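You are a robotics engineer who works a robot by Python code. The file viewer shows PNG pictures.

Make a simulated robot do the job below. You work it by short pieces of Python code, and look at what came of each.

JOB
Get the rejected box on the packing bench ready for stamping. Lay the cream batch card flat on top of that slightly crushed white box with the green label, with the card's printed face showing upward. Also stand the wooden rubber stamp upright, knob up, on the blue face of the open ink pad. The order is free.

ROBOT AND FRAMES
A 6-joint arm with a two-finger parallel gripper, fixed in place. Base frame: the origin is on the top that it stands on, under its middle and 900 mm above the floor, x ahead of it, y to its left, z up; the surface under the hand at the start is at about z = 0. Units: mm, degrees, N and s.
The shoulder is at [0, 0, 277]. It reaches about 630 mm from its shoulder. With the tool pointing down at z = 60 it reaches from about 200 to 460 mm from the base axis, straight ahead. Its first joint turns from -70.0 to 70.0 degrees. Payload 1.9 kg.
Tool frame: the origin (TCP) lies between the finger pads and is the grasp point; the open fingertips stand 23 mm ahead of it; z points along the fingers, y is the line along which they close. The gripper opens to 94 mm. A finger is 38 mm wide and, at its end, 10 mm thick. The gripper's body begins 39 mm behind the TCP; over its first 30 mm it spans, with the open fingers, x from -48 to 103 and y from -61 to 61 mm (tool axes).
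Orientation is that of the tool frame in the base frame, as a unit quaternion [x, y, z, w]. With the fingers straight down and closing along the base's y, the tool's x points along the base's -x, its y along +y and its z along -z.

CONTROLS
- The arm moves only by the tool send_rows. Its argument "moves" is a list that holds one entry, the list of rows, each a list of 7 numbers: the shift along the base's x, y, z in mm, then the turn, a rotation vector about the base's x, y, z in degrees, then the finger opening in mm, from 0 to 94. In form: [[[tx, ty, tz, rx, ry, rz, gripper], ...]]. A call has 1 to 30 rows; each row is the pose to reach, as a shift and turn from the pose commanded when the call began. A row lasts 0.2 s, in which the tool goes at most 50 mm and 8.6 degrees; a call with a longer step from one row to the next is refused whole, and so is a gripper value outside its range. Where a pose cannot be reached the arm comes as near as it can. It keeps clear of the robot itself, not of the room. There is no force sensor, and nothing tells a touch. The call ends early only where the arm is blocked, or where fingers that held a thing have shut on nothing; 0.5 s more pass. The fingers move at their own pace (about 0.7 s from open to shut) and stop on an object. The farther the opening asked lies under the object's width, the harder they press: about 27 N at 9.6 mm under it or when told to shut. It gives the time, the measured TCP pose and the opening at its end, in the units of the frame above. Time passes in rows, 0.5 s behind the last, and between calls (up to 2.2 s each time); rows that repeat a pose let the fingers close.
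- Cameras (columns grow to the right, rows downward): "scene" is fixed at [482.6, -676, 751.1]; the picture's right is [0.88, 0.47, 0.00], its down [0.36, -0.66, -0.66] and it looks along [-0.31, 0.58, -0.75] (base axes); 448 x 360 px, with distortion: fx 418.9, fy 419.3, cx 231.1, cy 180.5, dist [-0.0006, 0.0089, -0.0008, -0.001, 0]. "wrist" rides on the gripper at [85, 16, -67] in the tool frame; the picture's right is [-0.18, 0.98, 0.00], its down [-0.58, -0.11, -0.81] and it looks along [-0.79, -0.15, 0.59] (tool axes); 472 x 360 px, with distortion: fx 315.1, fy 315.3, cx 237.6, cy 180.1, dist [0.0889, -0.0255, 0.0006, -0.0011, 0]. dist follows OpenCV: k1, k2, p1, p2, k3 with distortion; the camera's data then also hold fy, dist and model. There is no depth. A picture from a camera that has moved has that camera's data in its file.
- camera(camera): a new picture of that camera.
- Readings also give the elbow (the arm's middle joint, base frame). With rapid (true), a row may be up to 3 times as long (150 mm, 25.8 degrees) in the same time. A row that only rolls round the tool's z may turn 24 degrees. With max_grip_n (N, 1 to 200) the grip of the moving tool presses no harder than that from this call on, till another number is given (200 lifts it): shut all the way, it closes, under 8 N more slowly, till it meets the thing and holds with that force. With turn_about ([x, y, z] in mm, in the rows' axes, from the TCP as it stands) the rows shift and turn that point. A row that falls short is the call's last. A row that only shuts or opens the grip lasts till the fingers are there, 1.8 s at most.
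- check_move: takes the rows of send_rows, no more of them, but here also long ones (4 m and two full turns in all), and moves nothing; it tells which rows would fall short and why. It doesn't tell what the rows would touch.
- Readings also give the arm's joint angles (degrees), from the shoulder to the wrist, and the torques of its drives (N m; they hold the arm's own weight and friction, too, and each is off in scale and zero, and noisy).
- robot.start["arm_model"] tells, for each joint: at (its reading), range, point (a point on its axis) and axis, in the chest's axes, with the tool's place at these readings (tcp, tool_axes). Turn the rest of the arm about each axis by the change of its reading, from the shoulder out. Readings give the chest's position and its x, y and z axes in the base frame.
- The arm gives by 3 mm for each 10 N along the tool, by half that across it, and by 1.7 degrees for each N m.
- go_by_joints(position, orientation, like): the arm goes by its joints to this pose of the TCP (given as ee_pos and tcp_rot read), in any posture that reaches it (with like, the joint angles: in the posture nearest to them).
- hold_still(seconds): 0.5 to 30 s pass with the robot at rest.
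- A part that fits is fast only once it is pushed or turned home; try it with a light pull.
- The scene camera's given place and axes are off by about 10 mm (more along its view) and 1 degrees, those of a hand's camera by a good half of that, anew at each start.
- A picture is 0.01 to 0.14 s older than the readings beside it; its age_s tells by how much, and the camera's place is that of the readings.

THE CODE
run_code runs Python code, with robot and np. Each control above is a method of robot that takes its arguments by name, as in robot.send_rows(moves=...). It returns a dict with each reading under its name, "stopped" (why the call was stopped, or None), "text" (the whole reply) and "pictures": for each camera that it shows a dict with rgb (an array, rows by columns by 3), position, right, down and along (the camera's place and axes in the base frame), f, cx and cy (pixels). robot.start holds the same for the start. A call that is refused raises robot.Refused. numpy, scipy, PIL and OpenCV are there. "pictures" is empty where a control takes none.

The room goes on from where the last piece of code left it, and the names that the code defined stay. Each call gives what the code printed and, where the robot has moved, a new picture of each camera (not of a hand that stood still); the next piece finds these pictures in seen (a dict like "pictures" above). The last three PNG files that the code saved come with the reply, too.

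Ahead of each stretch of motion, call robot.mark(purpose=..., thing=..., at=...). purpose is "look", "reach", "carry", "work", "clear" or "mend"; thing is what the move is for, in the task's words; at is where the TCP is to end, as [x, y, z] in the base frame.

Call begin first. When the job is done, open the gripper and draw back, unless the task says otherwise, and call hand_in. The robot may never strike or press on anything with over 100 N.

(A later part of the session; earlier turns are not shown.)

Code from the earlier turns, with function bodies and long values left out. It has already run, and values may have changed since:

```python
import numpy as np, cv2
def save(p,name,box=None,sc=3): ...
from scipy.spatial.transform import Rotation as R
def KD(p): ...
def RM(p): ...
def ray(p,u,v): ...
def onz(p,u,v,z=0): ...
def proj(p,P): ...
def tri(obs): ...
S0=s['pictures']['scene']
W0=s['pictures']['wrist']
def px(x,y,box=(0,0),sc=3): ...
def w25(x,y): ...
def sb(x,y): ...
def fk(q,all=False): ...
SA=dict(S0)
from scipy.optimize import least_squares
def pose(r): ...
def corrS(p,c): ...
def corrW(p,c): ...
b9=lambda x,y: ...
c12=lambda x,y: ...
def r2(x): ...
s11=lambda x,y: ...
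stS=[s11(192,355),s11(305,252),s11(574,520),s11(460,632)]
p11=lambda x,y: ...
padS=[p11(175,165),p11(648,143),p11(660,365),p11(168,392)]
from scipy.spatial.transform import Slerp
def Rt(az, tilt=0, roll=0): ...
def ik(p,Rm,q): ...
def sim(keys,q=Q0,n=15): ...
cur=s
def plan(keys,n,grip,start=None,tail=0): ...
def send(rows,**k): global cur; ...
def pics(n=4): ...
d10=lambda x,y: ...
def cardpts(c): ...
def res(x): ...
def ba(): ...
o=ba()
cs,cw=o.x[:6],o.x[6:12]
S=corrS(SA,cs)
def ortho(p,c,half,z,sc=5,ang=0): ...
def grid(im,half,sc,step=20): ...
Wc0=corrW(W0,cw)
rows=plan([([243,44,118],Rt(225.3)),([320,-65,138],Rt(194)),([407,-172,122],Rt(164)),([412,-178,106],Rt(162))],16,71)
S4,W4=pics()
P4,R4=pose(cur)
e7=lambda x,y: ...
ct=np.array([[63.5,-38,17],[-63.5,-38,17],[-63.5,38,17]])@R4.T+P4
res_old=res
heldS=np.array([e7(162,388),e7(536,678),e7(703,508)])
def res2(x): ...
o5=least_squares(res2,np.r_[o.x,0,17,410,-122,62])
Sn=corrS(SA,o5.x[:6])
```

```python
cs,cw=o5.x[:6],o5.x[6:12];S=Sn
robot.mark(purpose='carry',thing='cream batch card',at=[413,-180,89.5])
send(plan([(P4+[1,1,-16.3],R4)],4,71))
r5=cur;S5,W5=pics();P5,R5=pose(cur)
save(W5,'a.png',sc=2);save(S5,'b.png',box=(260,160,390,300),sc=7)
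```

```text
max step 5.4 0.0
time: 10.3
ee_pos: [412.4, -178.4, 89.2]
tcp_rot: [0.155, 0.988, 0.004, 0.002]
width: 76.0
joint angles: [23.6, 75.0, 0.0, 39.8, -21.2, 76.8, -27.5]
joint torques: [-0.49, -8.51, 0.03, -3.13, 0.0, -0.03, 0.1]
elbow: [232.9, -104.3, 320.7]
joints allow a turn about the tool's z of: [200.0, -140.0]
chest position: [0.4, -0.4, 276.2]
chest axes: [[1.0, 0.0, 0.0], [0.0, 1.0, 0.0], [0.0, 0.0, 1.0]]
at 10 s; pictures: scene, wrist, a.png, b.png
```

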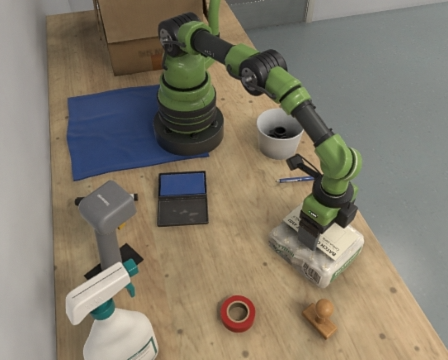

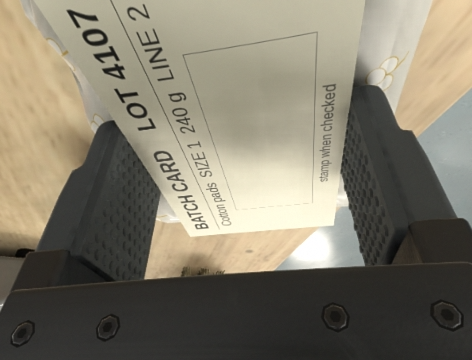

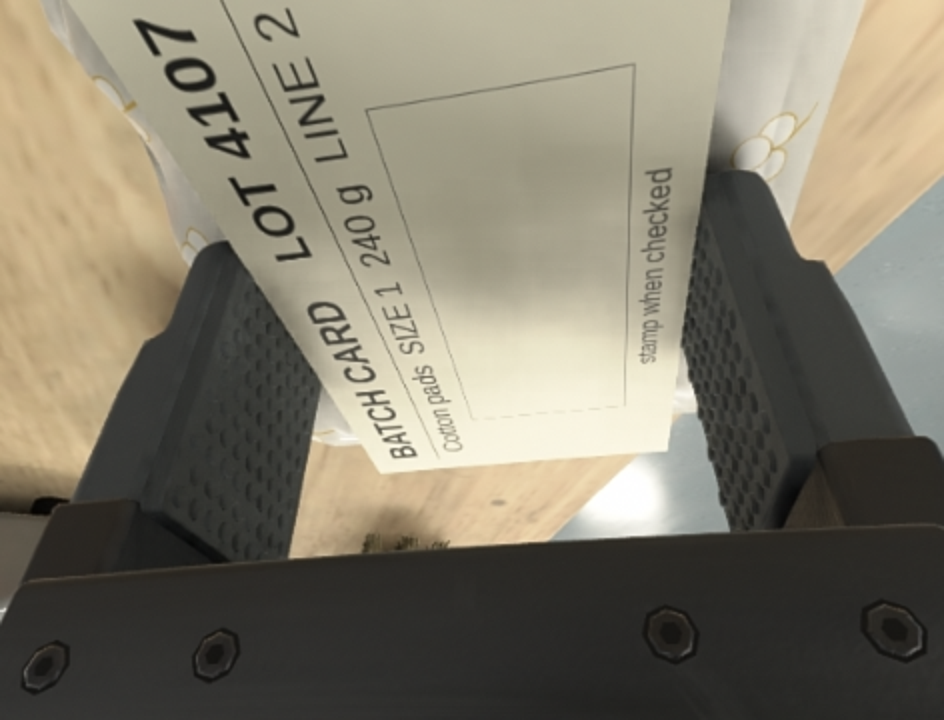

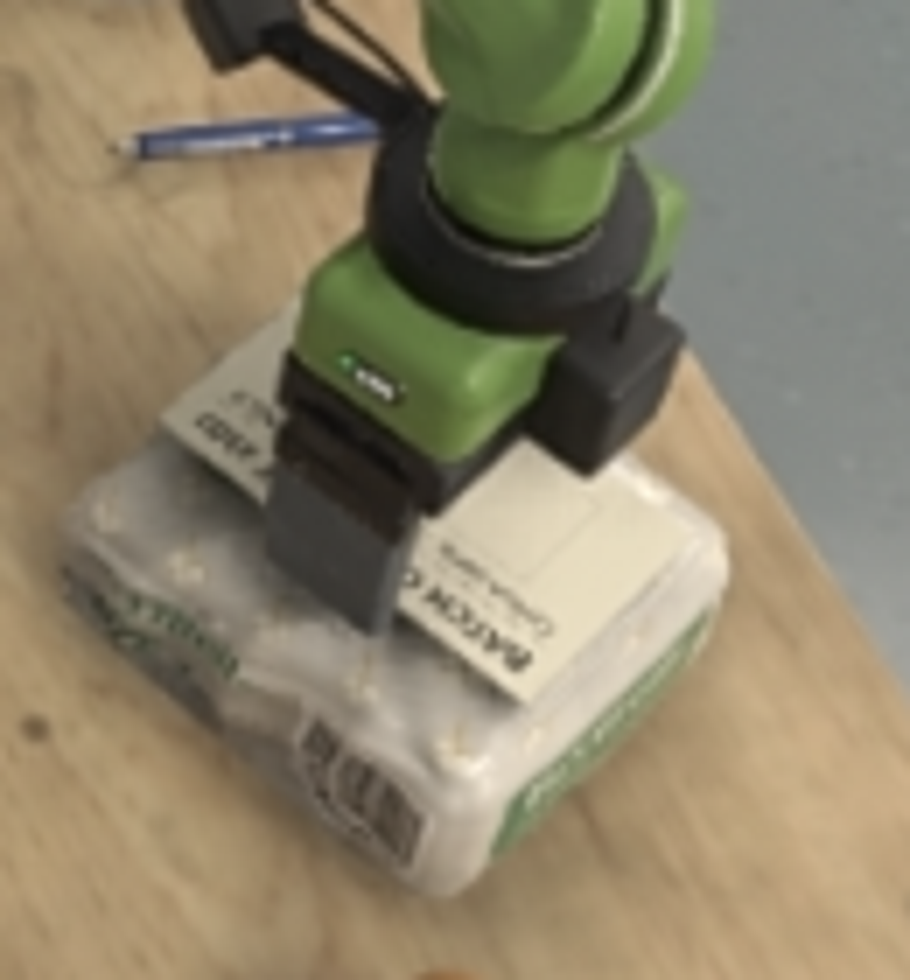

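```python
robot.mark(purpose='clear',thing='cream batch card',at=[408,-180,145])
rows=[[0,0,0,0,0,0,90]]+plan([(P5+[0,0,25],R5),(P5+[-4,-2,56],R5)],4,90)
send(rows)
r6=cur;S6,W6=pics();P6,R6=pose(cur)
save(W6,'a.png',sc=3);save(S6,'b.png',box=(260,160,390,300),sc=7)
```

```text
max step 18.4 0.0
time: 12.1
ee_pos: [408.9, -179.6, 146.7]
tcp_rot: [0.155, 0.988, 0.004, 0.002]
width: 89.9
joint angles: [23.9, 67.4, 0.0, 40.9, -24.2, 85.1, -30.8]
joint torques: [-0.43, -8.27, 0.01, -2.99, -0.06, 0.01, 0.03]
elbow: [224.7, -101.4, 353.7]
joints allow a turn about the tool's z of: [200.0, -140.0]
chest position: [0.4, -0.4, 276.2]
chest axes: [[1.0, 0.0, 0.0], [0.0, 1.0, 0.0], [0.0, 0.0, 1.0]]
at 12 s; pictures: scene, wrist, a.png, b.png
```

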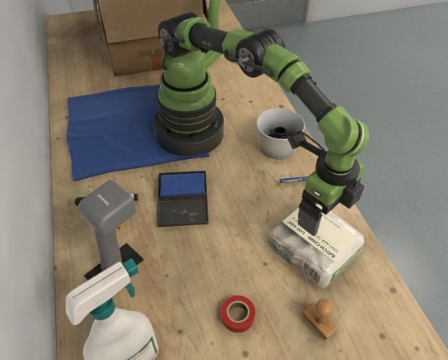

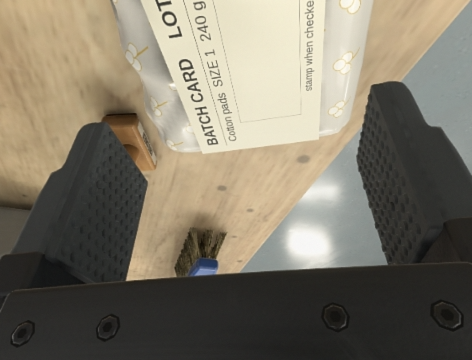

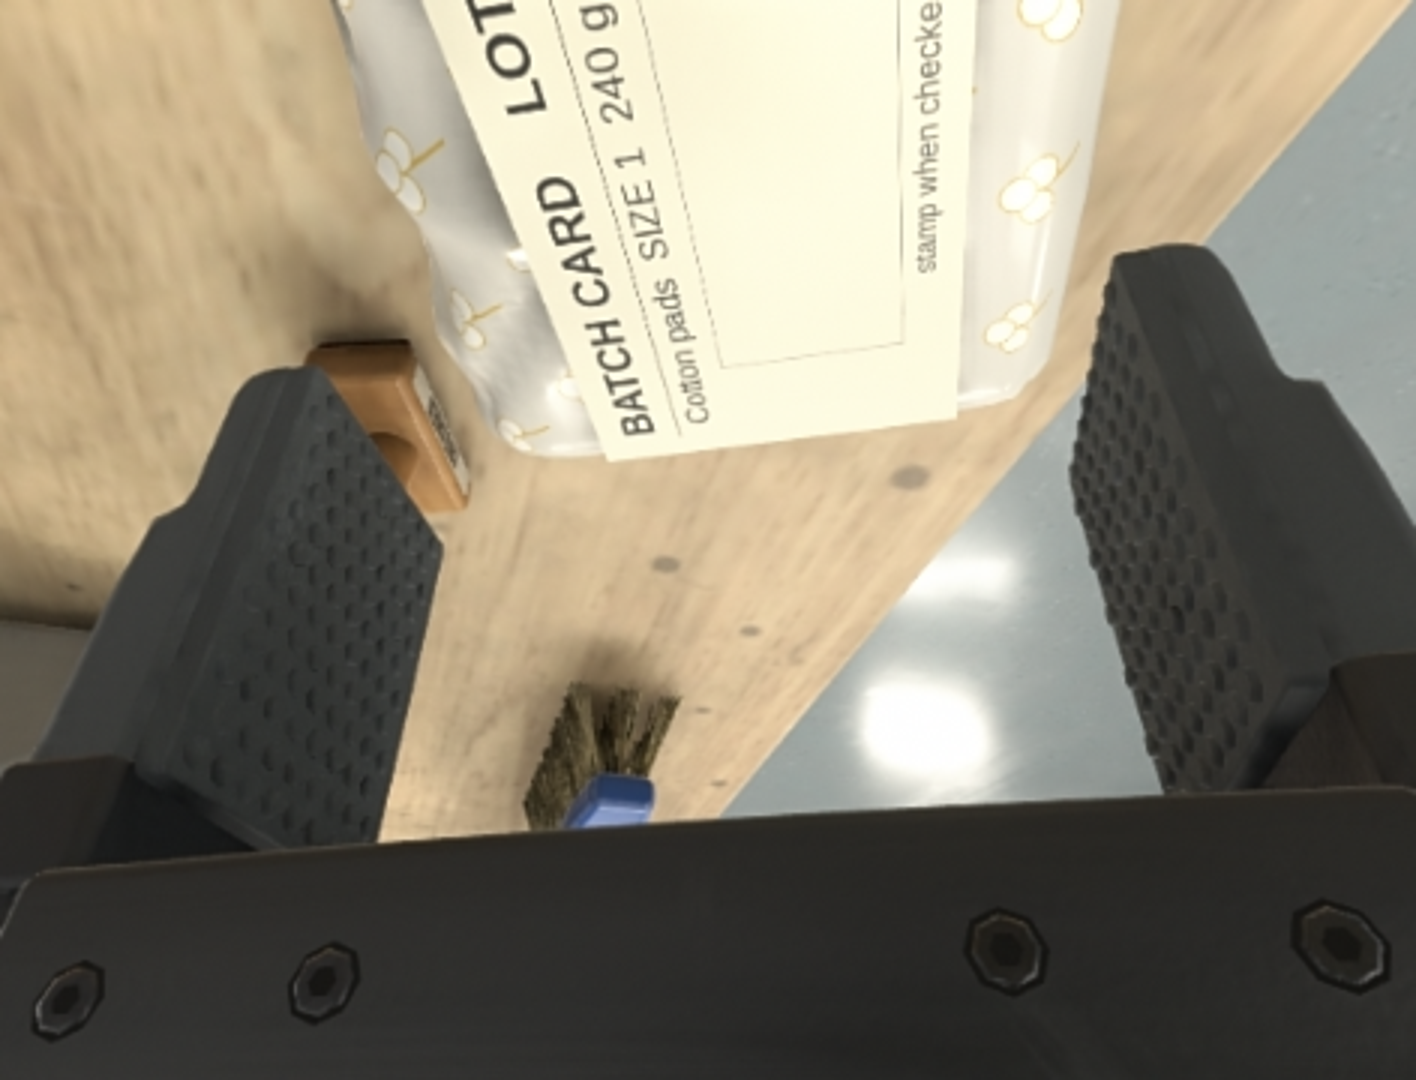

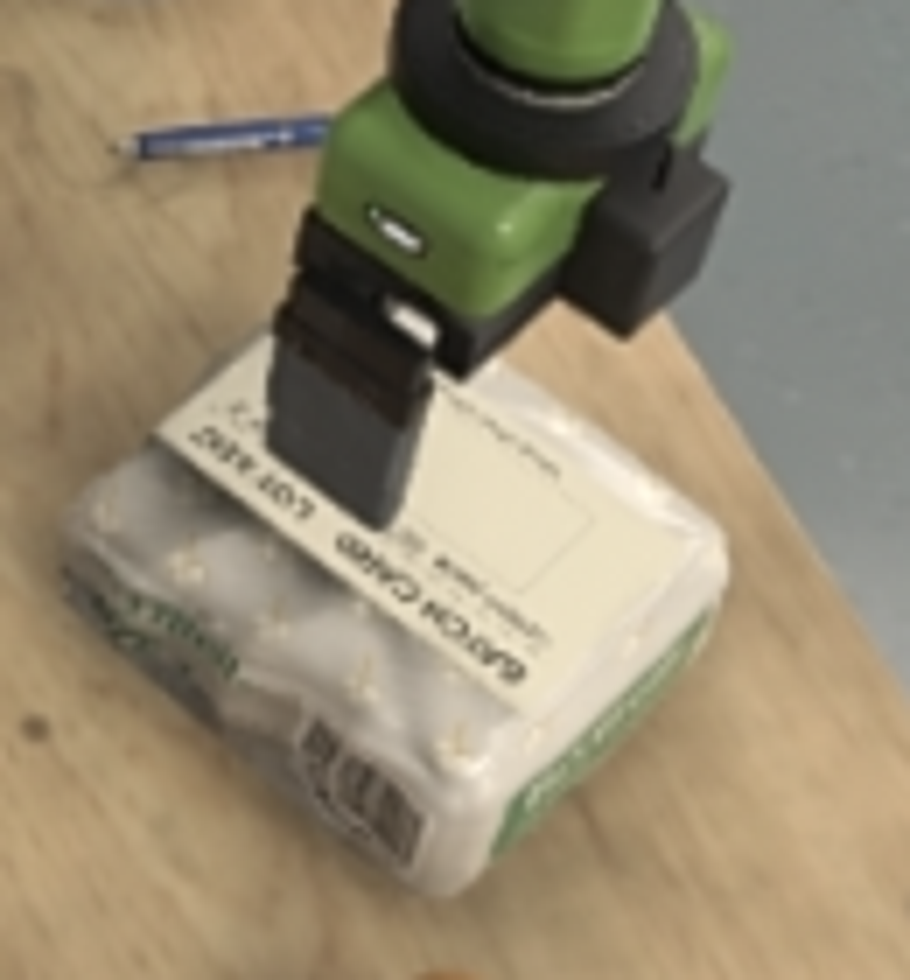

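```python
Wc6=corrW(W6,cw)
for a,b in [((908,477),(1180,871)),((665,565),(1146,1008)),((750,631),(1251,1045))]:
    print(tri([(Wc6,*px(*a)),(S,*px(*b))]),onz(Wc6,*px(*a)),onz(S,*px(*b)))
print(tri([(Wc6,*px(400,377)),(S,*stS[1])]),tri([(Wc6,*px(452,511)),(S,*stS[2])]))
for z in (15,18,21): print(z,np.mean([onz(S,*u,z) for u in stS],0))
print([onz(S,*s11(437,313),z) for z in (60,65,70)])
knob=np.array([473.3,-327,65.]);Rs=Rt(-47,52)
pre=knob-Rs[:,2]*35+[0,0,42]
np.set_printoptions(precision=1)
rows=plan([([425,-240,158],Slerp([0,1],R.from_matrix([R6,Rs]))(.55).as_matrix()),(pre,Rs)],25,(90,62))
def simrows(rows,q=None,every=1):
    p0,r0=pose(cur);q=np.array(cur['joint angles'])
    hull=np.array([[x,y,23] for x in(-19,19) for y in(-55,55)]+[[x,y,-39] for x in(-26,26) for y in(-61,61)]+[[-48,y,-48] for y in(-15,16)]+[[103,16,-60]],float)
    for i,r in enumerate(rows):
        p=p0+r[:3];Rm=R.from_rotvec(np.radians(r[3:6])).as_matrix()@r0;q,e=ik(p,Rm,q)
        if i%every==0 or i==len(rows)-1: print(i,p,q,round(e,1),'lowest',(hull@Rm.T+p)[:,2].min().round(0))
simrows(rows,every=2)
g=list(np.r_[knob-Rs[:,2]*7-P6,rows[-1][3:]]);g=[float(v) for v in g]
print(robot.check_move(moves=[rows+[g]])['text'])
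```

```text
(array([ 579.6 , -194.3 ,   -0.91]), [0.1, 0.1]) [ 578.63 -194.01    0.  ] [ 579.41 -194.98    0.  ]
(array([ 583.06, -292.93,   -0.52]), [0.7, 0.7]) [ 583.23 -292.36    0.  ] [ 582.46 -293.73    0.  ]
(array([ 643.  , -285.97,   -0.49]), [0.2, 0.2]) [ 642.48 -285.57    0.  ] [ 642.77 -286.36    0.  ]
(array([ 451.47, -299.56,   14.71]), [1.5, 1.5]) (array([ 504.41, -324.49,   16.52]), [0.6, 0.6])
15 [ 472.43 -324.93   15.  ]
18 [ 472.41 -326.38   18.  ]
21 [ 472.38 -327.82   21.  ]
[array([ 473.06, -323.48,   60.  ]), array([ 473.01, -326.06,   65.  ]), array([ 472.96, -328.63,   70.  ])]
max step 9.1 8.5
0 [ 409.  -180.5  147.3] [ 23.7  67.    0.   41.2 -24.8  85.2 -31.8] 0.0 lowest 124.0
2 [ 409.6 -184.   149.2] [ 23.2  68.1   0.   38.3 -28.5  87.9 -36.5] 0.0 lowest 124.0
4 [ 411.  -191.4  152.5] [ 22.1  70.1   0.   33.3 -35.2  92.  -46.1] 0.0 lowest 122.0
6 [ 413.6 -202.2  155.6] [ 20.8  71.5   0.   30.3 -42.7  92.7 -58. ] 0.0 lowest 119.0
8 [ 416.9 -214.4  157.3] [ 19.7  70.5   0.   34.  -47.8  86.4 -66.8] 0.0 lowest 115.0
10 [ 420.8 -227.   157.9] [ 19.1  68.2   0.   41.5 -51.8  75.9 -72.5] 0.0 lowest 113.0
12 [ 425.  -240.1  158. ] [ 19.3  65.7   0.   49.9 -56.6  63.8 -76.4] 0.0 lowest 112.0
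14 [ 430.  -253.8  156.1] [ 20.3  64.4   0.   56.2 -62.2  52.7 -79.1] 0.0 lowest 111.0
16 [ 436.  -268.1  151. ] [ 22.2  64.3   0.   60.8 -69.7  41.6 -80.6] 0.0 lowest 109.0
18 [ 442.8 -283.   143.5] [ 24.8  65.4   0.   63.  -79.3  31.  -80.8] 0.0 lowest 105.0
20 [ 449.  -295.7  135.8] [ 27.5  67.3   0.   62.7 -88.8  22.5 -80.3] 0.0 lowest 102.0
22 [ 452.8 -303.5  130.8] [ 29.2  68.9   0.   61.3 -94.7  17.6 -79.9] 0.0 lowest 100.0
24 [ 454.5 -306.8  128.5] [ 30.   69.7   0.   60.3 -97.2  15.4 -79.9] 0.0 lowest 99.0
every row is in reach
at 12 s; pictures: scene, wrist
```

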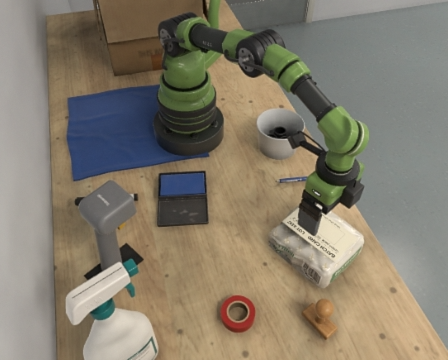

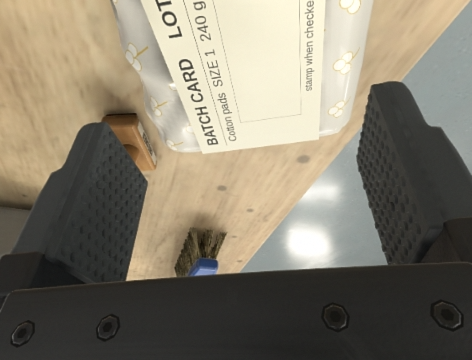

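```python
knob=np.array([472.8,-325.4,63.7]);pre=knob-Rs[:,2]*28+[0,0,38]
robot.mark(purpose='reach',thing='wooden rubber stamp',at=[float(v) for v in knob-Rs[:,2]*6])
rows=plan([([425,-240,158],Slerp([0,1],R.from_matrix([R6,Rs]))(.55).as_matrix()),(pre,Rs)],26,(90,62))
send(rows)
r7=cur;S7,W7=pics();P7,R7=pose(cur)
print(proj(corrW(W7,cw),knob)*3+1)
save(W7,'a.png',sc=3);save(S7,'b.png',box=(250,200,410,360),sc=6)
```

```text
max step 9.7 8.2
time: 17.6
ee_pos: [456.1, -311.8, 117.9]
tcp_rot: [0.824, -0.358, 0.404, 0.173]
width: 60.8
joint angles: [30.5, 72.7, 0.0, 56.9, -96.1, 14.7, -80.8]
joint torques: [-0.32, -8.81, 0.06, -3.47, -0.25, 0.13, 0.05]
elbow: [216.9, -128.1, 328.8]
joints allow a turn about the tool's z of: [250.0, -90.0]
chest position: [0.4, -0.4, 276.2]
chest axes: [[1.0, 0.0, 0.0], [0.0, 1.0, 0.0], [0.0, 0.0, 1.0]]
[[738.4 432.7]]
at 18 s; pictures: scene, wrist, a.png, b.png
```

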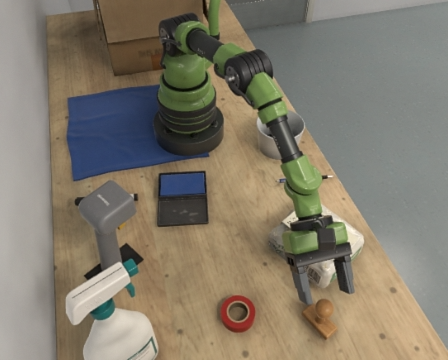

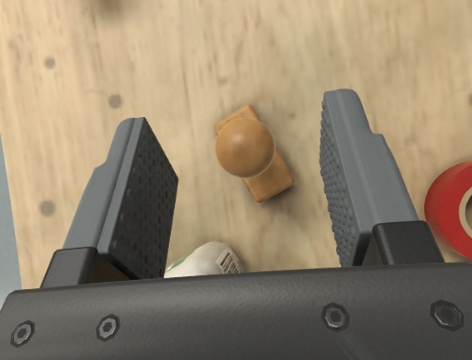

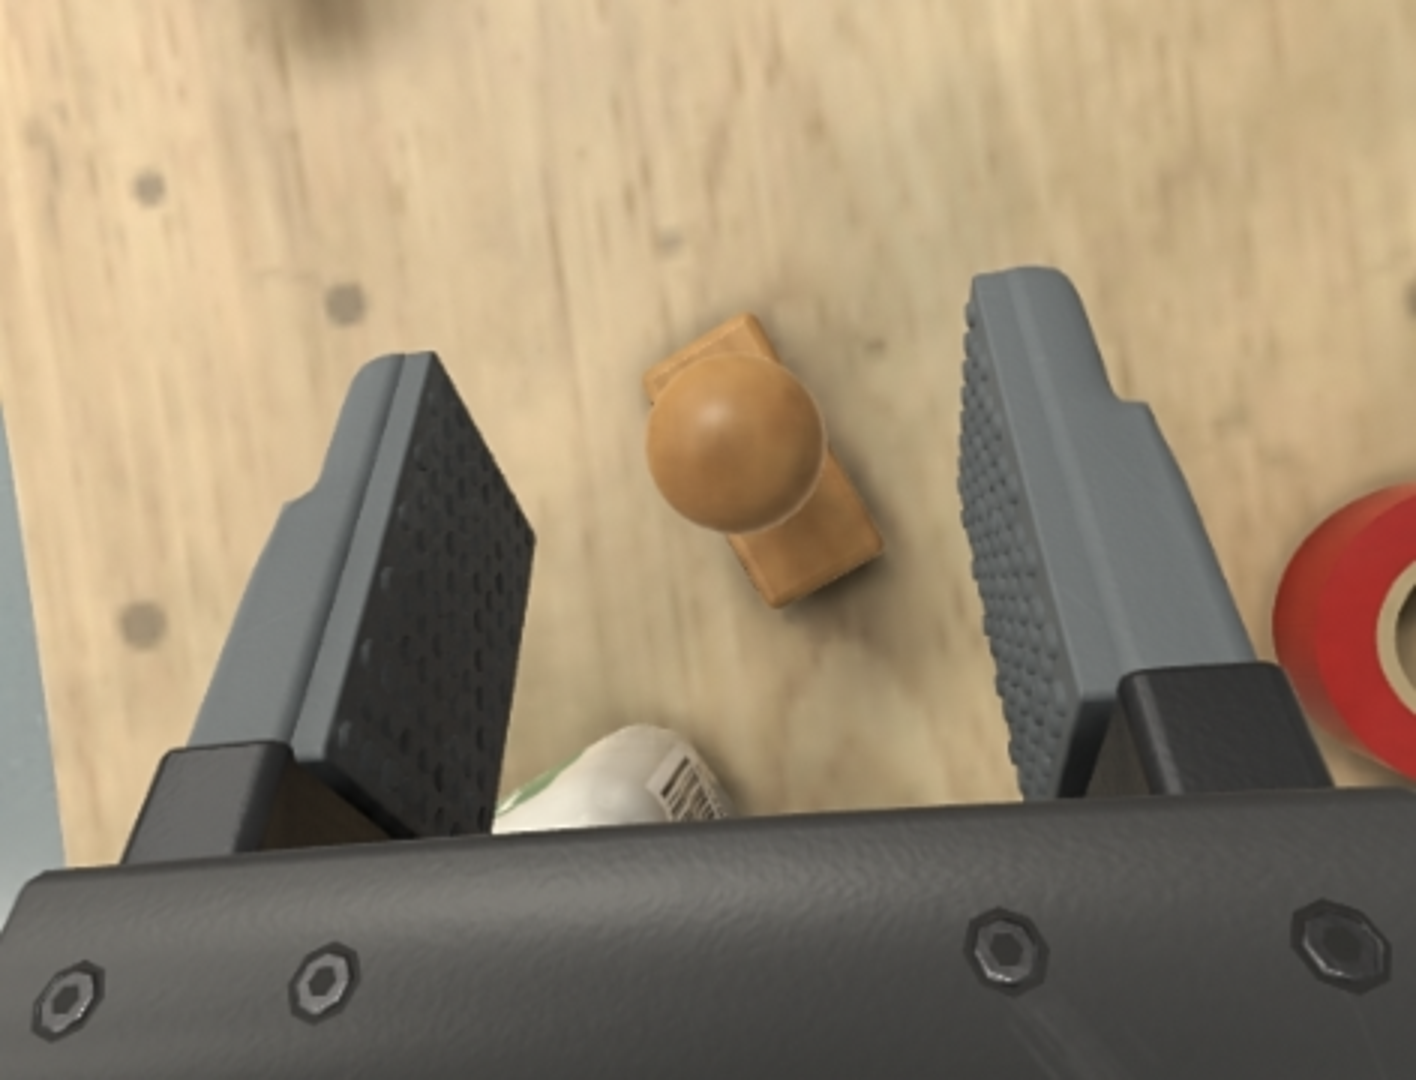

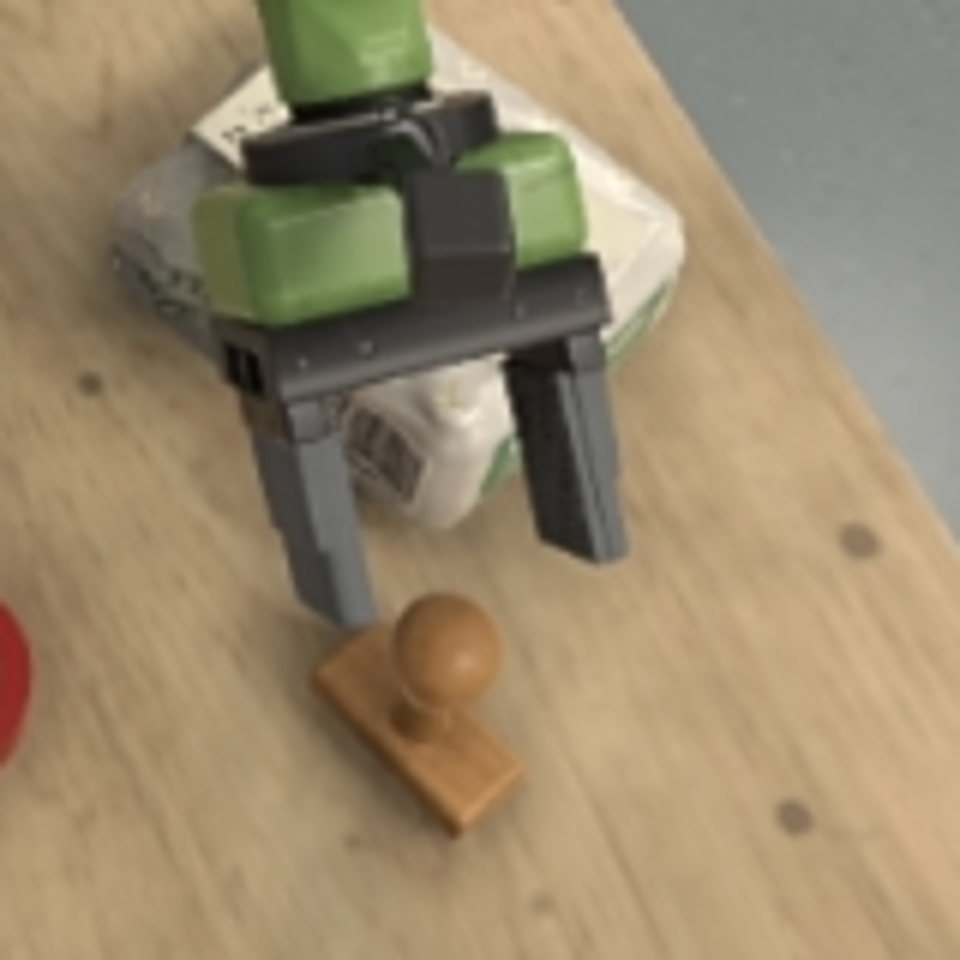

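```python
Wc7=corrW(W7,cw)
kn,e=tri([(Wc7,*px(737,443)),(S,*s11(437,313))]);print(kn,e,'dia',182/3/315*np.linalg.norm(kn-Wc7['position']))
for a,b in [((142,624),(1180,871)),((345,303),(1146,1008)),((149,189),(1251,1045))]:
    print(tri([(Wc7,*px(*a)),(S,*px(*b))]),onz(Wc7,*px(*a)),onz(S,*px(*b)))
Pp=np.array([onz(Wc7,*px(*u),16) for u in [(640,376),(750,310),(888,550),(776,611)]]);print(Pp,Pp.mean(0),[ (round(np.linalg.norm(d),1),round(np.degrees(np.arctan2(d[1],d[0])),1)) for d in np.roll(Pp,-1,0)-Pp])
print('box corner',[onz(Wc7,*px(*u),z) for u,z in [((640,724),25),((735,815),15),((610,825),58)]])
G=kn-Rs[:,2]*6+Rs[:,0]*2
print(G);print(np.array([[-48,-14,-48],[-48,17,-48],[-48,-14,-60],[-48,-14,-82],[-26,-61,-39],[-26,-30,-39],[-19,-45,-15],[-19,-45,23],[-19,16,23]])@Rs.T+G)
print([onz(S,*sb(*u),z) for u,z in [((300,585),58),((400,610),60),((520,690),63),((250,635),10),((400,770),5)]])
print('card corners',[onz(S,*e7(*u),66) for u in [(155,433),(526,719),(690,545)]])
```

```text
[ 472.7 -323.7   60.2] [0.3, 0.3] dia 32.447881357821494
(array([ 580.1, -191.8,   -4. ]), [0.5, 0.5]) [ 578.1 -193.5    0. ] [ 579.4 -195.     0. ]
(array([ 583.1, -292. ,   -2.9]), [0.2, 0.2]) [ 581.6 -292.3    0. ] [ 582.5 -293.7    0. ]
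(array([ 643.7, -284.3,   -4.5]), [0.3, 0.3]) [ 639.7 -285.4    0. ] [ 642.8 -286.4    0. ]
[[ 505.5 -322.1   16. ]
 [ 493.8 -348.3   16. ]
 [ 437.7 -323.9   16. ]
 [ 449.1 -298.2   16. ]] [ 471.5 -323.1   16. ] [(np.float64(28.6), np.float64(-114.2)), (np.float64(61.2), np.float64(156.5)), (np.float64(28.2), np.float64(66.0)), (np.float64(61.3), np.float64(-23.0))]
box corner [array([ 458. , -261.4,   25. ]), array([ 428.9, -255.3,   15. ]), array([ 449.9, -253.7,   58. ])]
[ 470.4 -321.1   65.5]
[[ 434.7 -262.3   57.2]
 [ 412.  -283.5   57.2]
 [ 428.2 -255.4   64.6]
 [ 416.4 -242.7   78.1]
 [ 483.1 -245.3   69. ]
 [ 460.4 -266.5   69. ]
 [ 487.2 -273.2   59.7]
 [ 507.7 -295.1   36.3]
 [ 463.  -336.7   36.3]]
[array([ 394.4, -251.7,   58. ]), array([ 417.7, -248.2,   60. ]), array([ 449.6, -256.7,   63. ]), array([ 383.6, -241.3,   10. ]), array([ 429.6, -255.6,    5. ])]
card corners [array([ 337.4, -194. ,   66. ]), array([ 460.4, -232.9,   66. ]), array([ 483.1, -158.9,   66. ])]
at 18 s; pictures: none, as the robot has not moved
```

```python
kn=np.array([472.5,-323.7,62.]);Rg=Rt(-43,50.5);G=kn-Rg[:,2]*5.5+Rg[:,0]*2.5
print(G,np.array([[-48,-14,-48],[-48,-14,-60],[-26,-30,-39]])@Rg.T+G)
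rows=plan([(P7*.35+G*.65+[1.5,-1,4],Slerp([0,1],R.from_matrix([R7,Rg]))(.75).as_matrix()),(G,Rg)],8,62)
simrows(rows);print(robot.check_move(moves=[rows])['text'])
robot.mark(purpose='reach',thing='wooden rubber stamp',at=[float(v) for v in G])
send(rows)
r8=cur;S8,W8=pics();P8,R8=pose(cur)
print(proj(corrW(W8,cw),kn)*3+1,R8.T@(kn-P8))
save(W8,'a.png',sc=3);save(S8,'b.png',box=(250,200,410,360),sc=6)
```

```text
[ 470.6 -321.9   67.4] [[ 430.7 -265.6   60.9]
 [ 423.9 -259.3   68.6]
 [ 456.9 -268.1   72.2]]
max step 9.3 0.8
0 [ 457.1 -312.5  116. ] [ 30.6  73.    0.   56.4 -95.1  14.3 -81.9] 0.0 lowest 87.0
1 [ 459.8 -314.3  110.7] [ 30.9  74.7   0.   53.6 -89.6  13.6 -87.6] 0.0 lowest 81.0
2 [ 462.8 -316.5  103.2] [ 31.1  77.1   0.   50.1 -81.9  12.9 -95.8] 0.0 lowest 74.0
3 [ 465.4 -318.3   95.2] [  31.4   79.5    0.    46.4  -73.6   12.4 -104.6] 0.0 lowest 66.0
4 [ 467.5 -319.7   86.8] [  31.6   82.1    0.    42.7  -65.5   12.3 -113.3] 0.0 lowest 57.0
5 [ 469.2 -320.9   77.7] [  31.7   84.8    0.    38.7  -58.5   12.7 -120.9] 0.0 lowest 48.0
6 [ 470.3 -321.7   70.2] [  31.8   87.2    0.    35.4  -53.    13.2 -127. ] 0.0 lowest 41.0
7 [ 470.6 -321.9   67.4] [  31.9   88.1    0.    34.1  -51.    13.4 -129.2] 0.0 lowest 38.0
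every row is in reach
time: 19.6
ee_pos: [470.9, -321.1, 67.7]
tcp_rot: [0.842, -0.334, 0.396, 0.155]
width: 60.8
joint angles: [31.7, 89.0, 0.0, 32.0, -47.4, 14.7, -133.2]
joint torques: [-0.33, -9.15, 0.0, -3.69, -0.05, -0.39, 0.02]
elbow: [218.1, -136.6, 257.9]
joints allow a turn about the tool's z of: [310.0, -40.0]
chest position: [0.4, -0.4, 276.2]
chest axes: [[1.0, 0.0, 0.0], [0.0, 1.0, 0.0], [0.0, 0.0, 1.0]]
[[731.  546.2]] [-2.5  0.8  5.9]
at 20 s; pictures: scene, wrist, a.png, b.png
```

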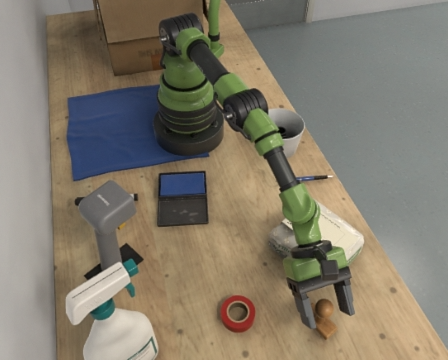

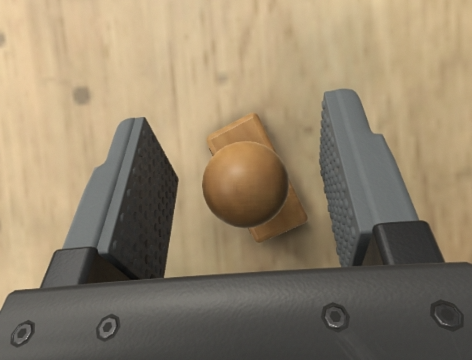

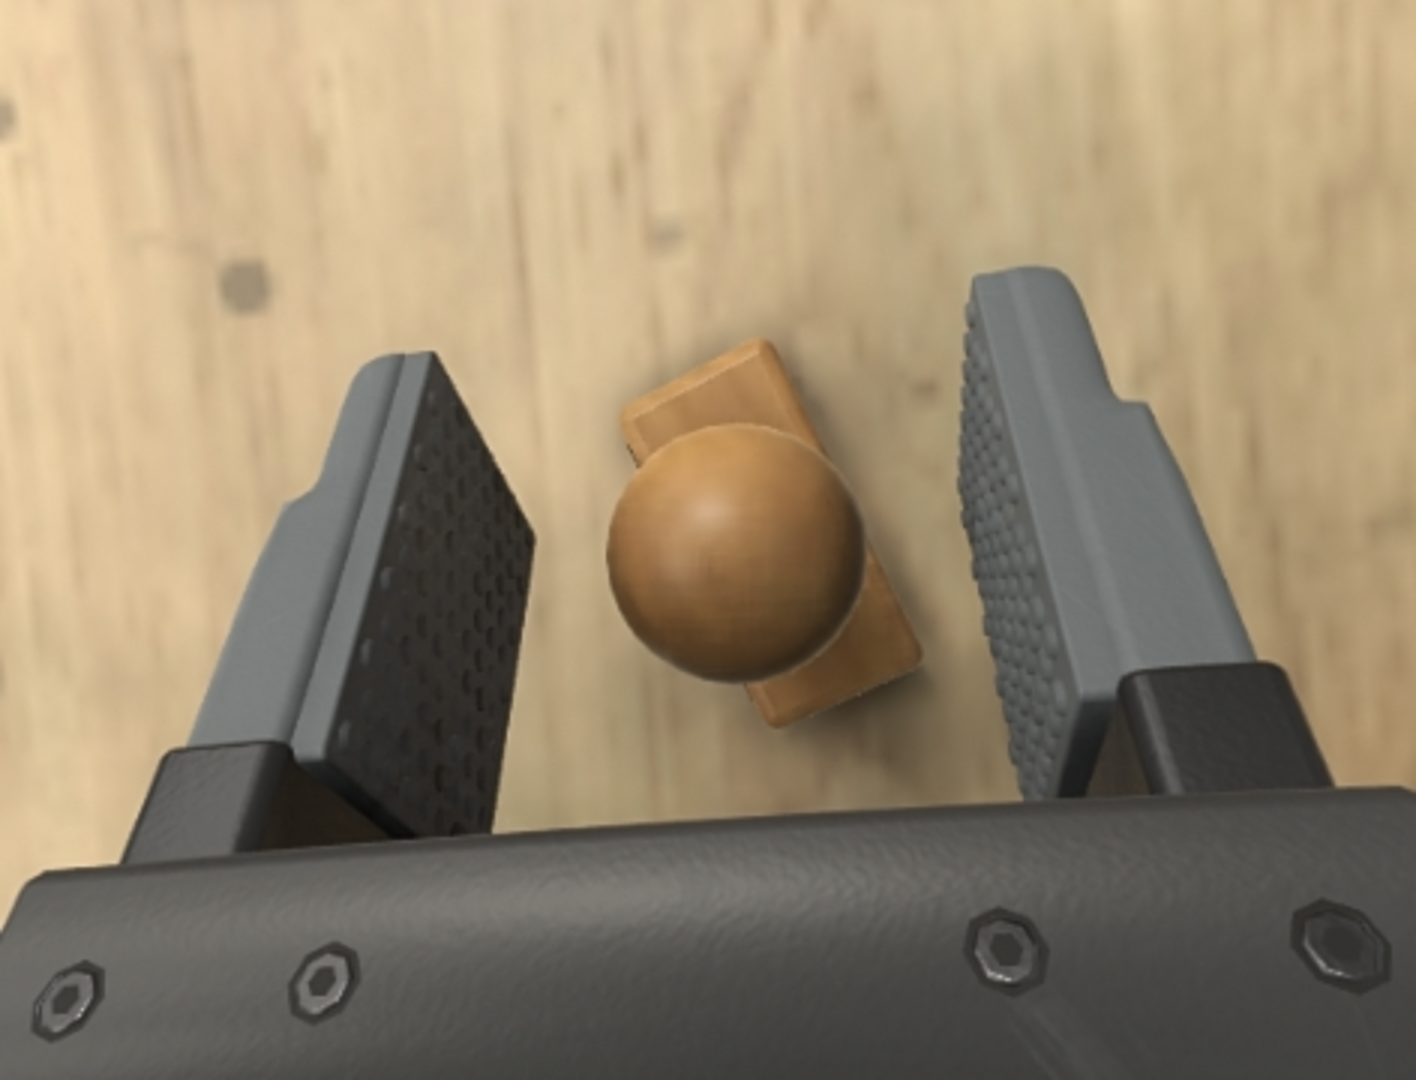

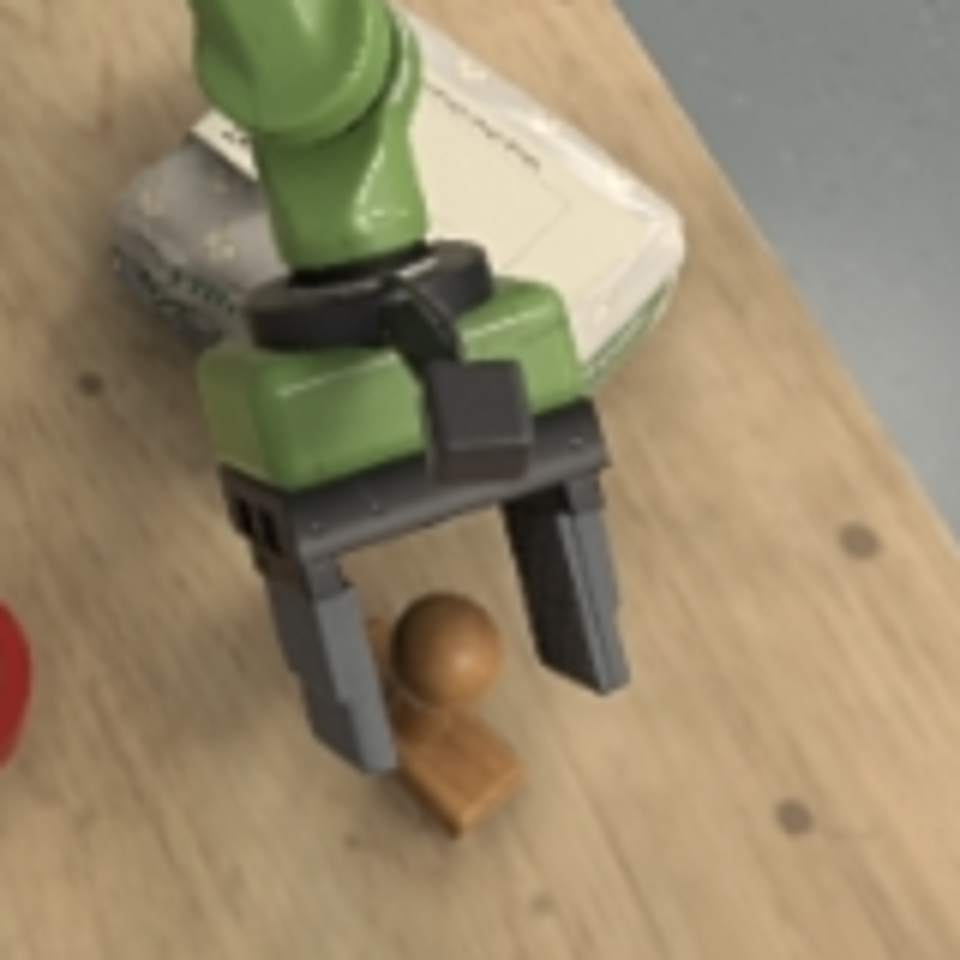

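```python
robot.mark(purpose='reach',thing='wooden rubber stamp',at=[float(v) for v in P8])
send([[0,0,0,0,0,0,18]],max_grip_n=18)
r9=cur;S9,W9=pics();P9,R9=pose(cur)
save(W9,'a.png',sc=3);save(S9,'b.png',box=(250,200,410,360),sc=6)
for z in (6,10,14): print(z,np.mean([onz(S,*u,z) for u in padS],0))
save(SA,'c.png',box=(145,160,225,240),sc=11)
```

```text
time: 21.2
ee_pos: [470.9, -321.0, 67.6]
tcp_rot: [0.842, -0.334, 0.396, 0.155]
width: 30.4
joint angles: [31.7, 89.0, 0.0, 32.0, -47.4, 14.7, -133.2]
joint torques: [-0.25, -9.57, 0.0, -3.41, -0.14, -0.47, 0.05]
elbow: [218.1, -136.6, 257.9]
joints allow a turn about the tool's z of: [310.0, -40.0]
chest position: [0.4, -0.4, 276.2]
chest axes: [[1.0, 0.0, 0.0], [0.0, 1.0, 0.0], [0.0, 0.0, 1.0]]
6 [  79.1 -161.7    6. ]
10 [  81.2 -164.5   10. ]
14 [  83.3 -167.2   14. ]
at 21 s; pictures: scene, wrist, a.png, b.png, c.png
```

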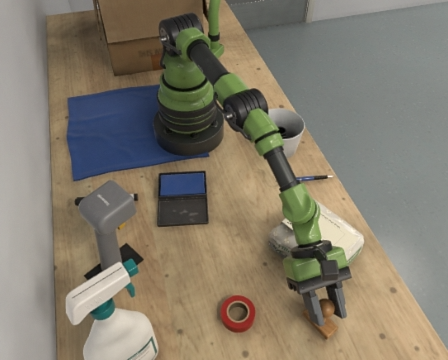

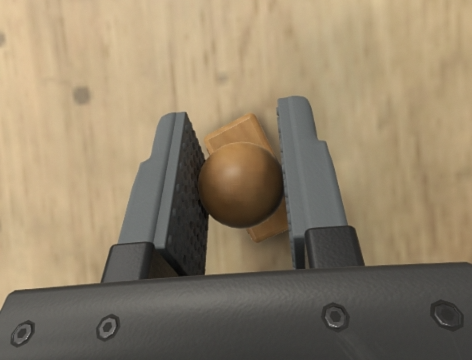

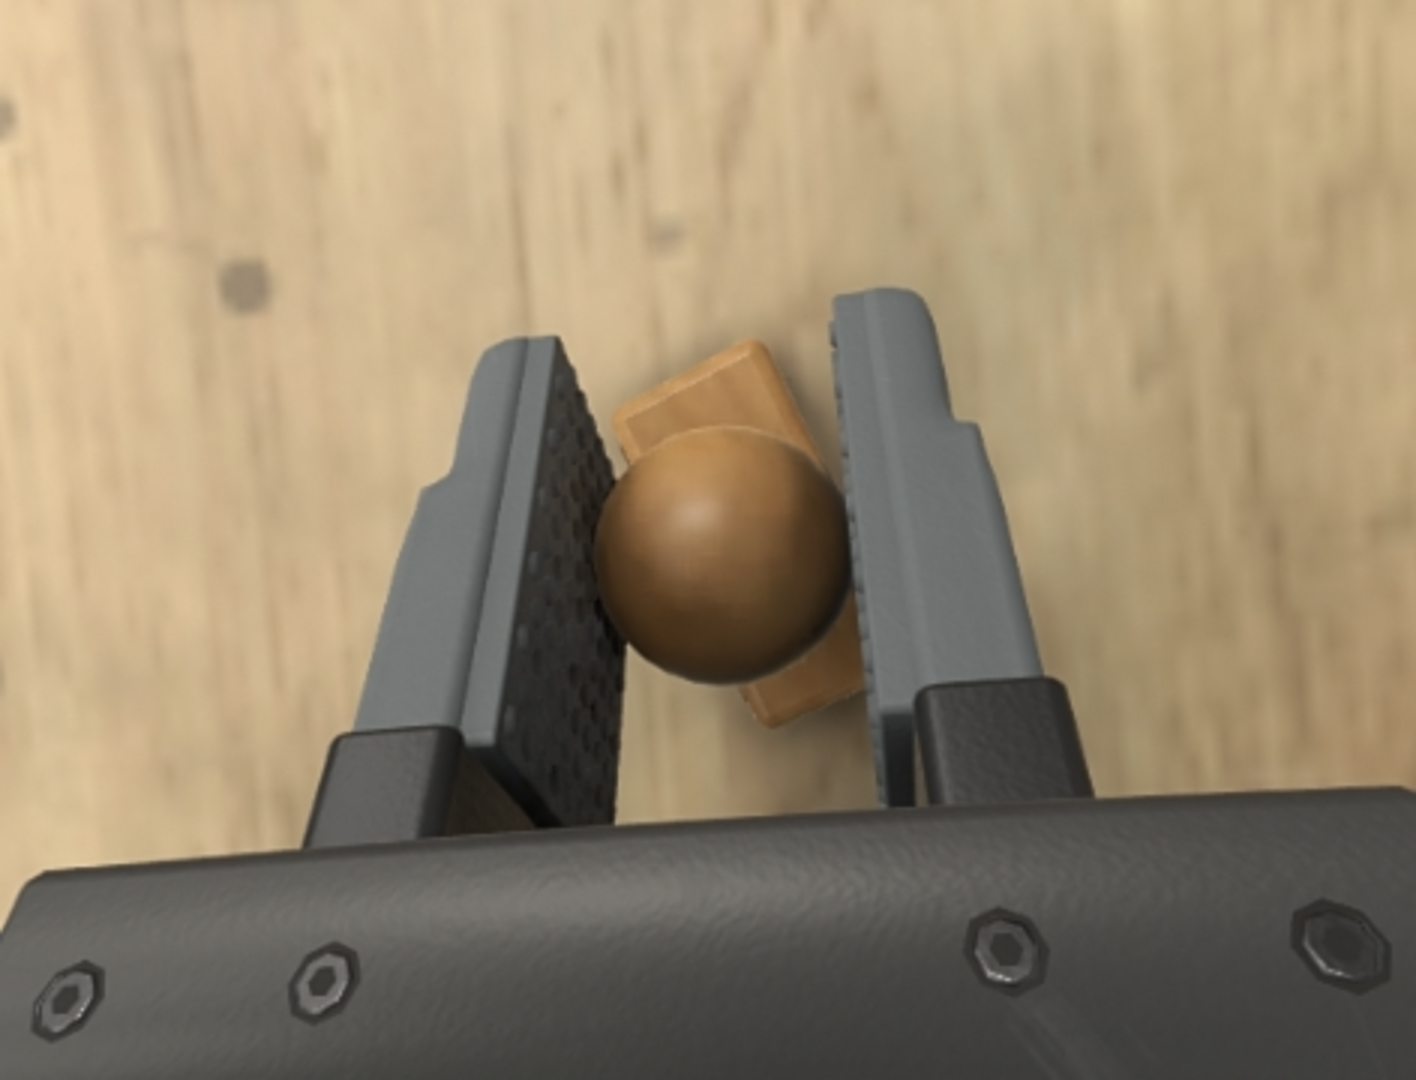

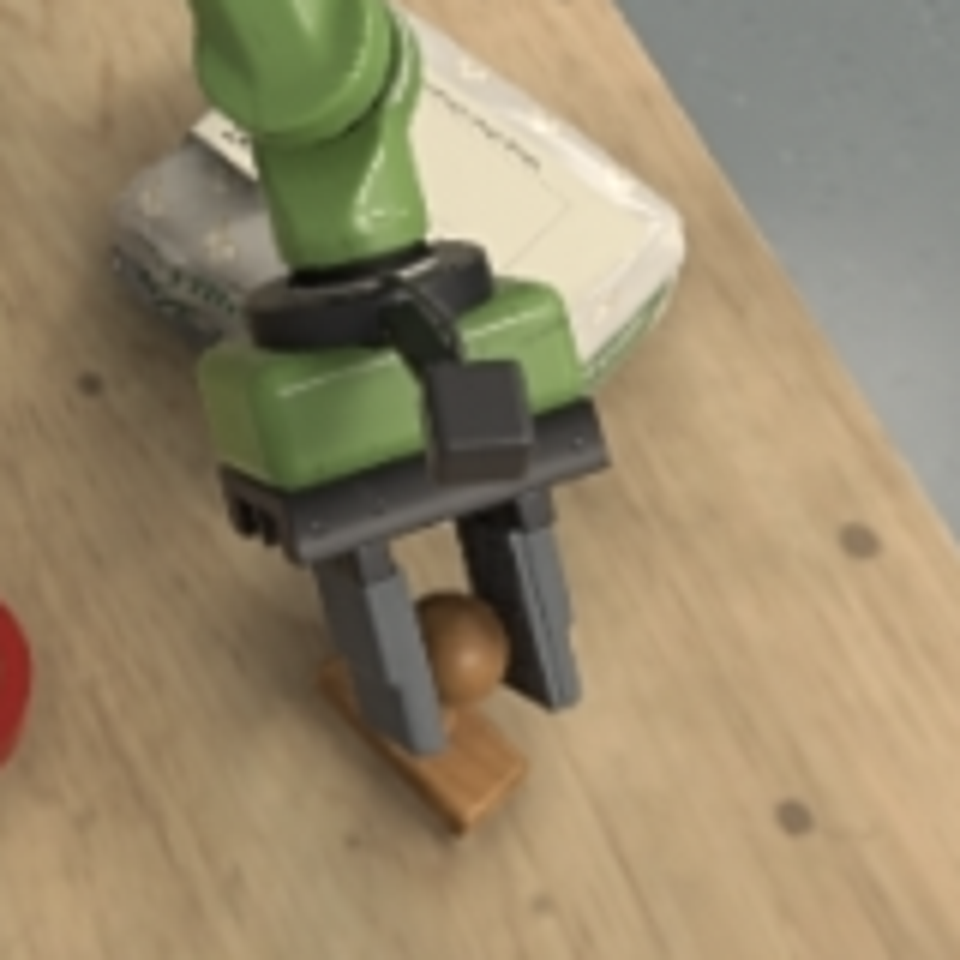

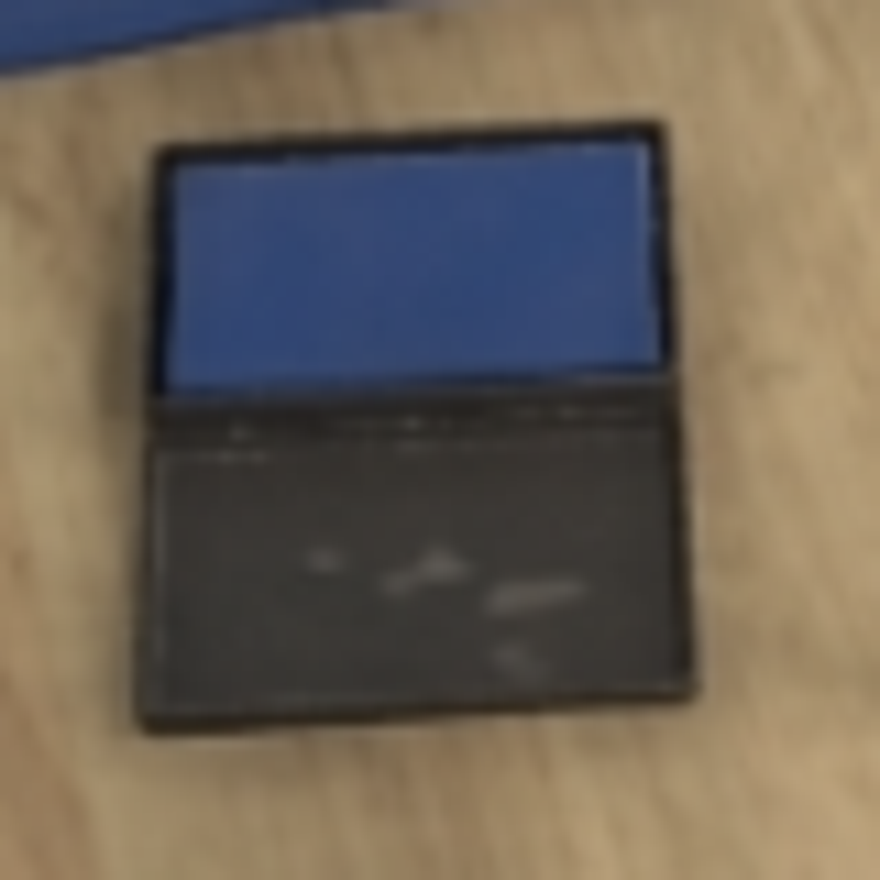

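```python
Rz=lambda a:R.from_euler('z',a,degrees=True).as_matrix()
off=np.array([473.3,-322.8,0])-P9
padc=np.array([82,-165.5,12.]);Tp=padc-Rz(-124.7)@off;print(Tp)
rows=plan([(P9+[-4,0,52],Rz(-3)@R9),([390,-298,145],Rz(-28)@R9),([250,-250,148],Rz(-72)@R9),(Tp+[14,-7,48],Rz(-120)@R9),(Tp+[0,0,26],Rz(-124.7)@R9)],24,18)
simrows(rows);print(robot.check_move(moves=[rows])['text'])
```

```text
[  84.8 -164.6   79.6]
max step 29.8 7.4
0 [ 470.8 -321.    75.9] [  31.7   86.     0.    36.2  -51.9   14.  -128. ] 0.0 lowest 46.0
1 [ 470.3 -321.    88.8] [  31.5   83.1    0.    39.2  -53.7   14.5 -125.9] 0.0 lowest 59.0
2 [ 469.  -321.   107.2] [  31.3   79.2    0.    42.8  -55.2   15.5 -124.3] 0.0 lowest 78.0
3 [ 466.  -320.9  121.5] [  30.9   76.2    0.    45.7  -58.8   17.6 -120.3] 0.0 lowest 92.0
4 [ 454.8 -318.2  130.9] [  29.8   72.4    0.    51.8  -72.1   22.1 -104.8] 0.0 lowest 101.0
5 [ 432.1 -311.3  138.9] [ 28.7  66.7   0.   62.9 -86.6  27.4 -87. ] 0.0 lowest 109.0
6 [ 404.1 -302.5  143.8] [ 27.5  61.7   0.   73.5 -95.3  33.9 -74.6] 0.0 lowest 114.0
7 [ 379.8 -294.8  145.4] [ 26.4  58.9   0.   80.  -97.3  40.5 -68.8] 0.0 lowest 116.0
8 [ 356.5 -287.4  146.3] [ 25.4  56.8   0.   85.  -96.8  46.5 -65.1] 0.0 lowest 117.0
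9 [ 332.9 -279.9  147. ] [ 24.6  55.1   0.   89.2 -95.2  51.9 -62.1] 0.0 lowest 117.0
10 [ 309.2 -272.   147.5] [ 24.   53.6   0.   93.  -93.   56.7 -59.3] 0.0 lowest 118.0
11 [ 285.6 -263.8  147.8] [ 23.7  52.3   0.   96.4 -90.3  60.9 -56.7] 0.0 lowest 118.0
12 [ 262.3 -255.   148. ] [ 23.6  51.1   0.   99.5 -87.3  64.5 -54. ] 0.0 lowest 118.0
13 [ 239.2 -245.4  147.9] [ 23.8  50.    0.  102.7 -84.   67.3 -51.1] 0.0 lowest 118.0
14 [ 215.5 -234.2  147.2] [ 24.1  48.9   0.  106.3 -80.7  69.2 -47.5] 0.0 lowest 118.0
15 [ 191.5 -221.9  145.7] [ 24.6  47.9   0.  110.2 -77.2  70.3 -43.4] 0.0 lowest 116.0
16 [ 167.8 -209.1  143.2] [ 25.3  47.1   0.  114.1 -73.6  70.3 -39. ] 0.0 lowest 114.0
17 [ 145.1 -196.5  139.8] [ 26.5  46.7   0.  117.8 -69.8  69.5 -34.5] 0.0 lowest 110.0
18 [ 125.1 -185.5  135.6] [ 28.   46.8   0.  120.9 -66.4  68.1 -30.3] 0.0 lowest 106.0
19 [ 109.4 -177.   131.2] [ 29.7  47.2   0.  123.2 -63.6  66.6 -26.8] 0.0 lowest 102.0
20 [  98.3 -171.3  127.3] [ 31.2  47.7   0.  124.6 -61.6  65.2 -24.4] 0.0 lowest 98.0
21 [  91.4 -167.8  118.6] [ 32.1  49.6   0.  125.3 -60.9  63.1 -21.4] 0.0 lowest 89.0
22 [  87.4 -165.8  110.6] [ 32.7  51.4   0.  125.5 -60.7  61.5 -19.2] 0.0 lowest 81.0
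23 [  84.8 -164.6  105.6] [ 33.1  52.5   0.  125.5 -60.5  60.5 -17.8] 0.0 lowest 76.0
every row is in reach
at 21 s; pictures: scene, wrist
```

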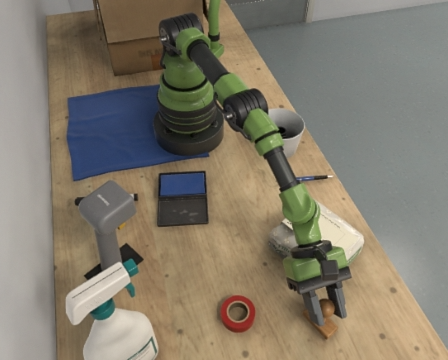

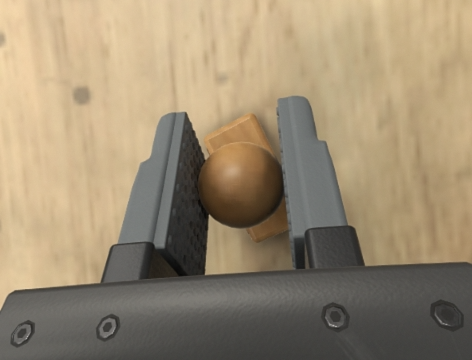

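```python
robot.mark(purpose='carry',thing='wooden rubber stamp',at=[float(v) for v in Tp])
send(rows)
r10=cur;S10,W10=pics();P10,R10=pose(cur)
save(W10,'a.png',sc=3);save(S10,'b.png',box=(135,120,255,240),sc=8)
```

```text
time: 23.2
ee_pos: [394.0, -301.4, 146.4]
tcp_rot: [0.741, -0.518, 0.353, 0.241]
width: 18.4
joint angles: [27.3, 60.7, 0.0, 76.1, -97.6, 36.2, -70.9]
joint torques: [-0.61, -7.94, 0.02, -3.16, -0.32, 0.2, 0.03]
elbow: [209.4, -110.2, 381.9]
joints allow a turn about the tool's z of: [240.0, -100.0]
chest position: [0.4, -0.4, 276.2]
chest axes: [[1.0, 0.0, 0.0], [0.0, 1.0, 0.0], [0.0, 0.0, 1.0]]
stopped in row 8: the held thing left the tool; the commanded pose is now the measured one
at 23 s; pictures: scene, wrist, a.png, b.png
```

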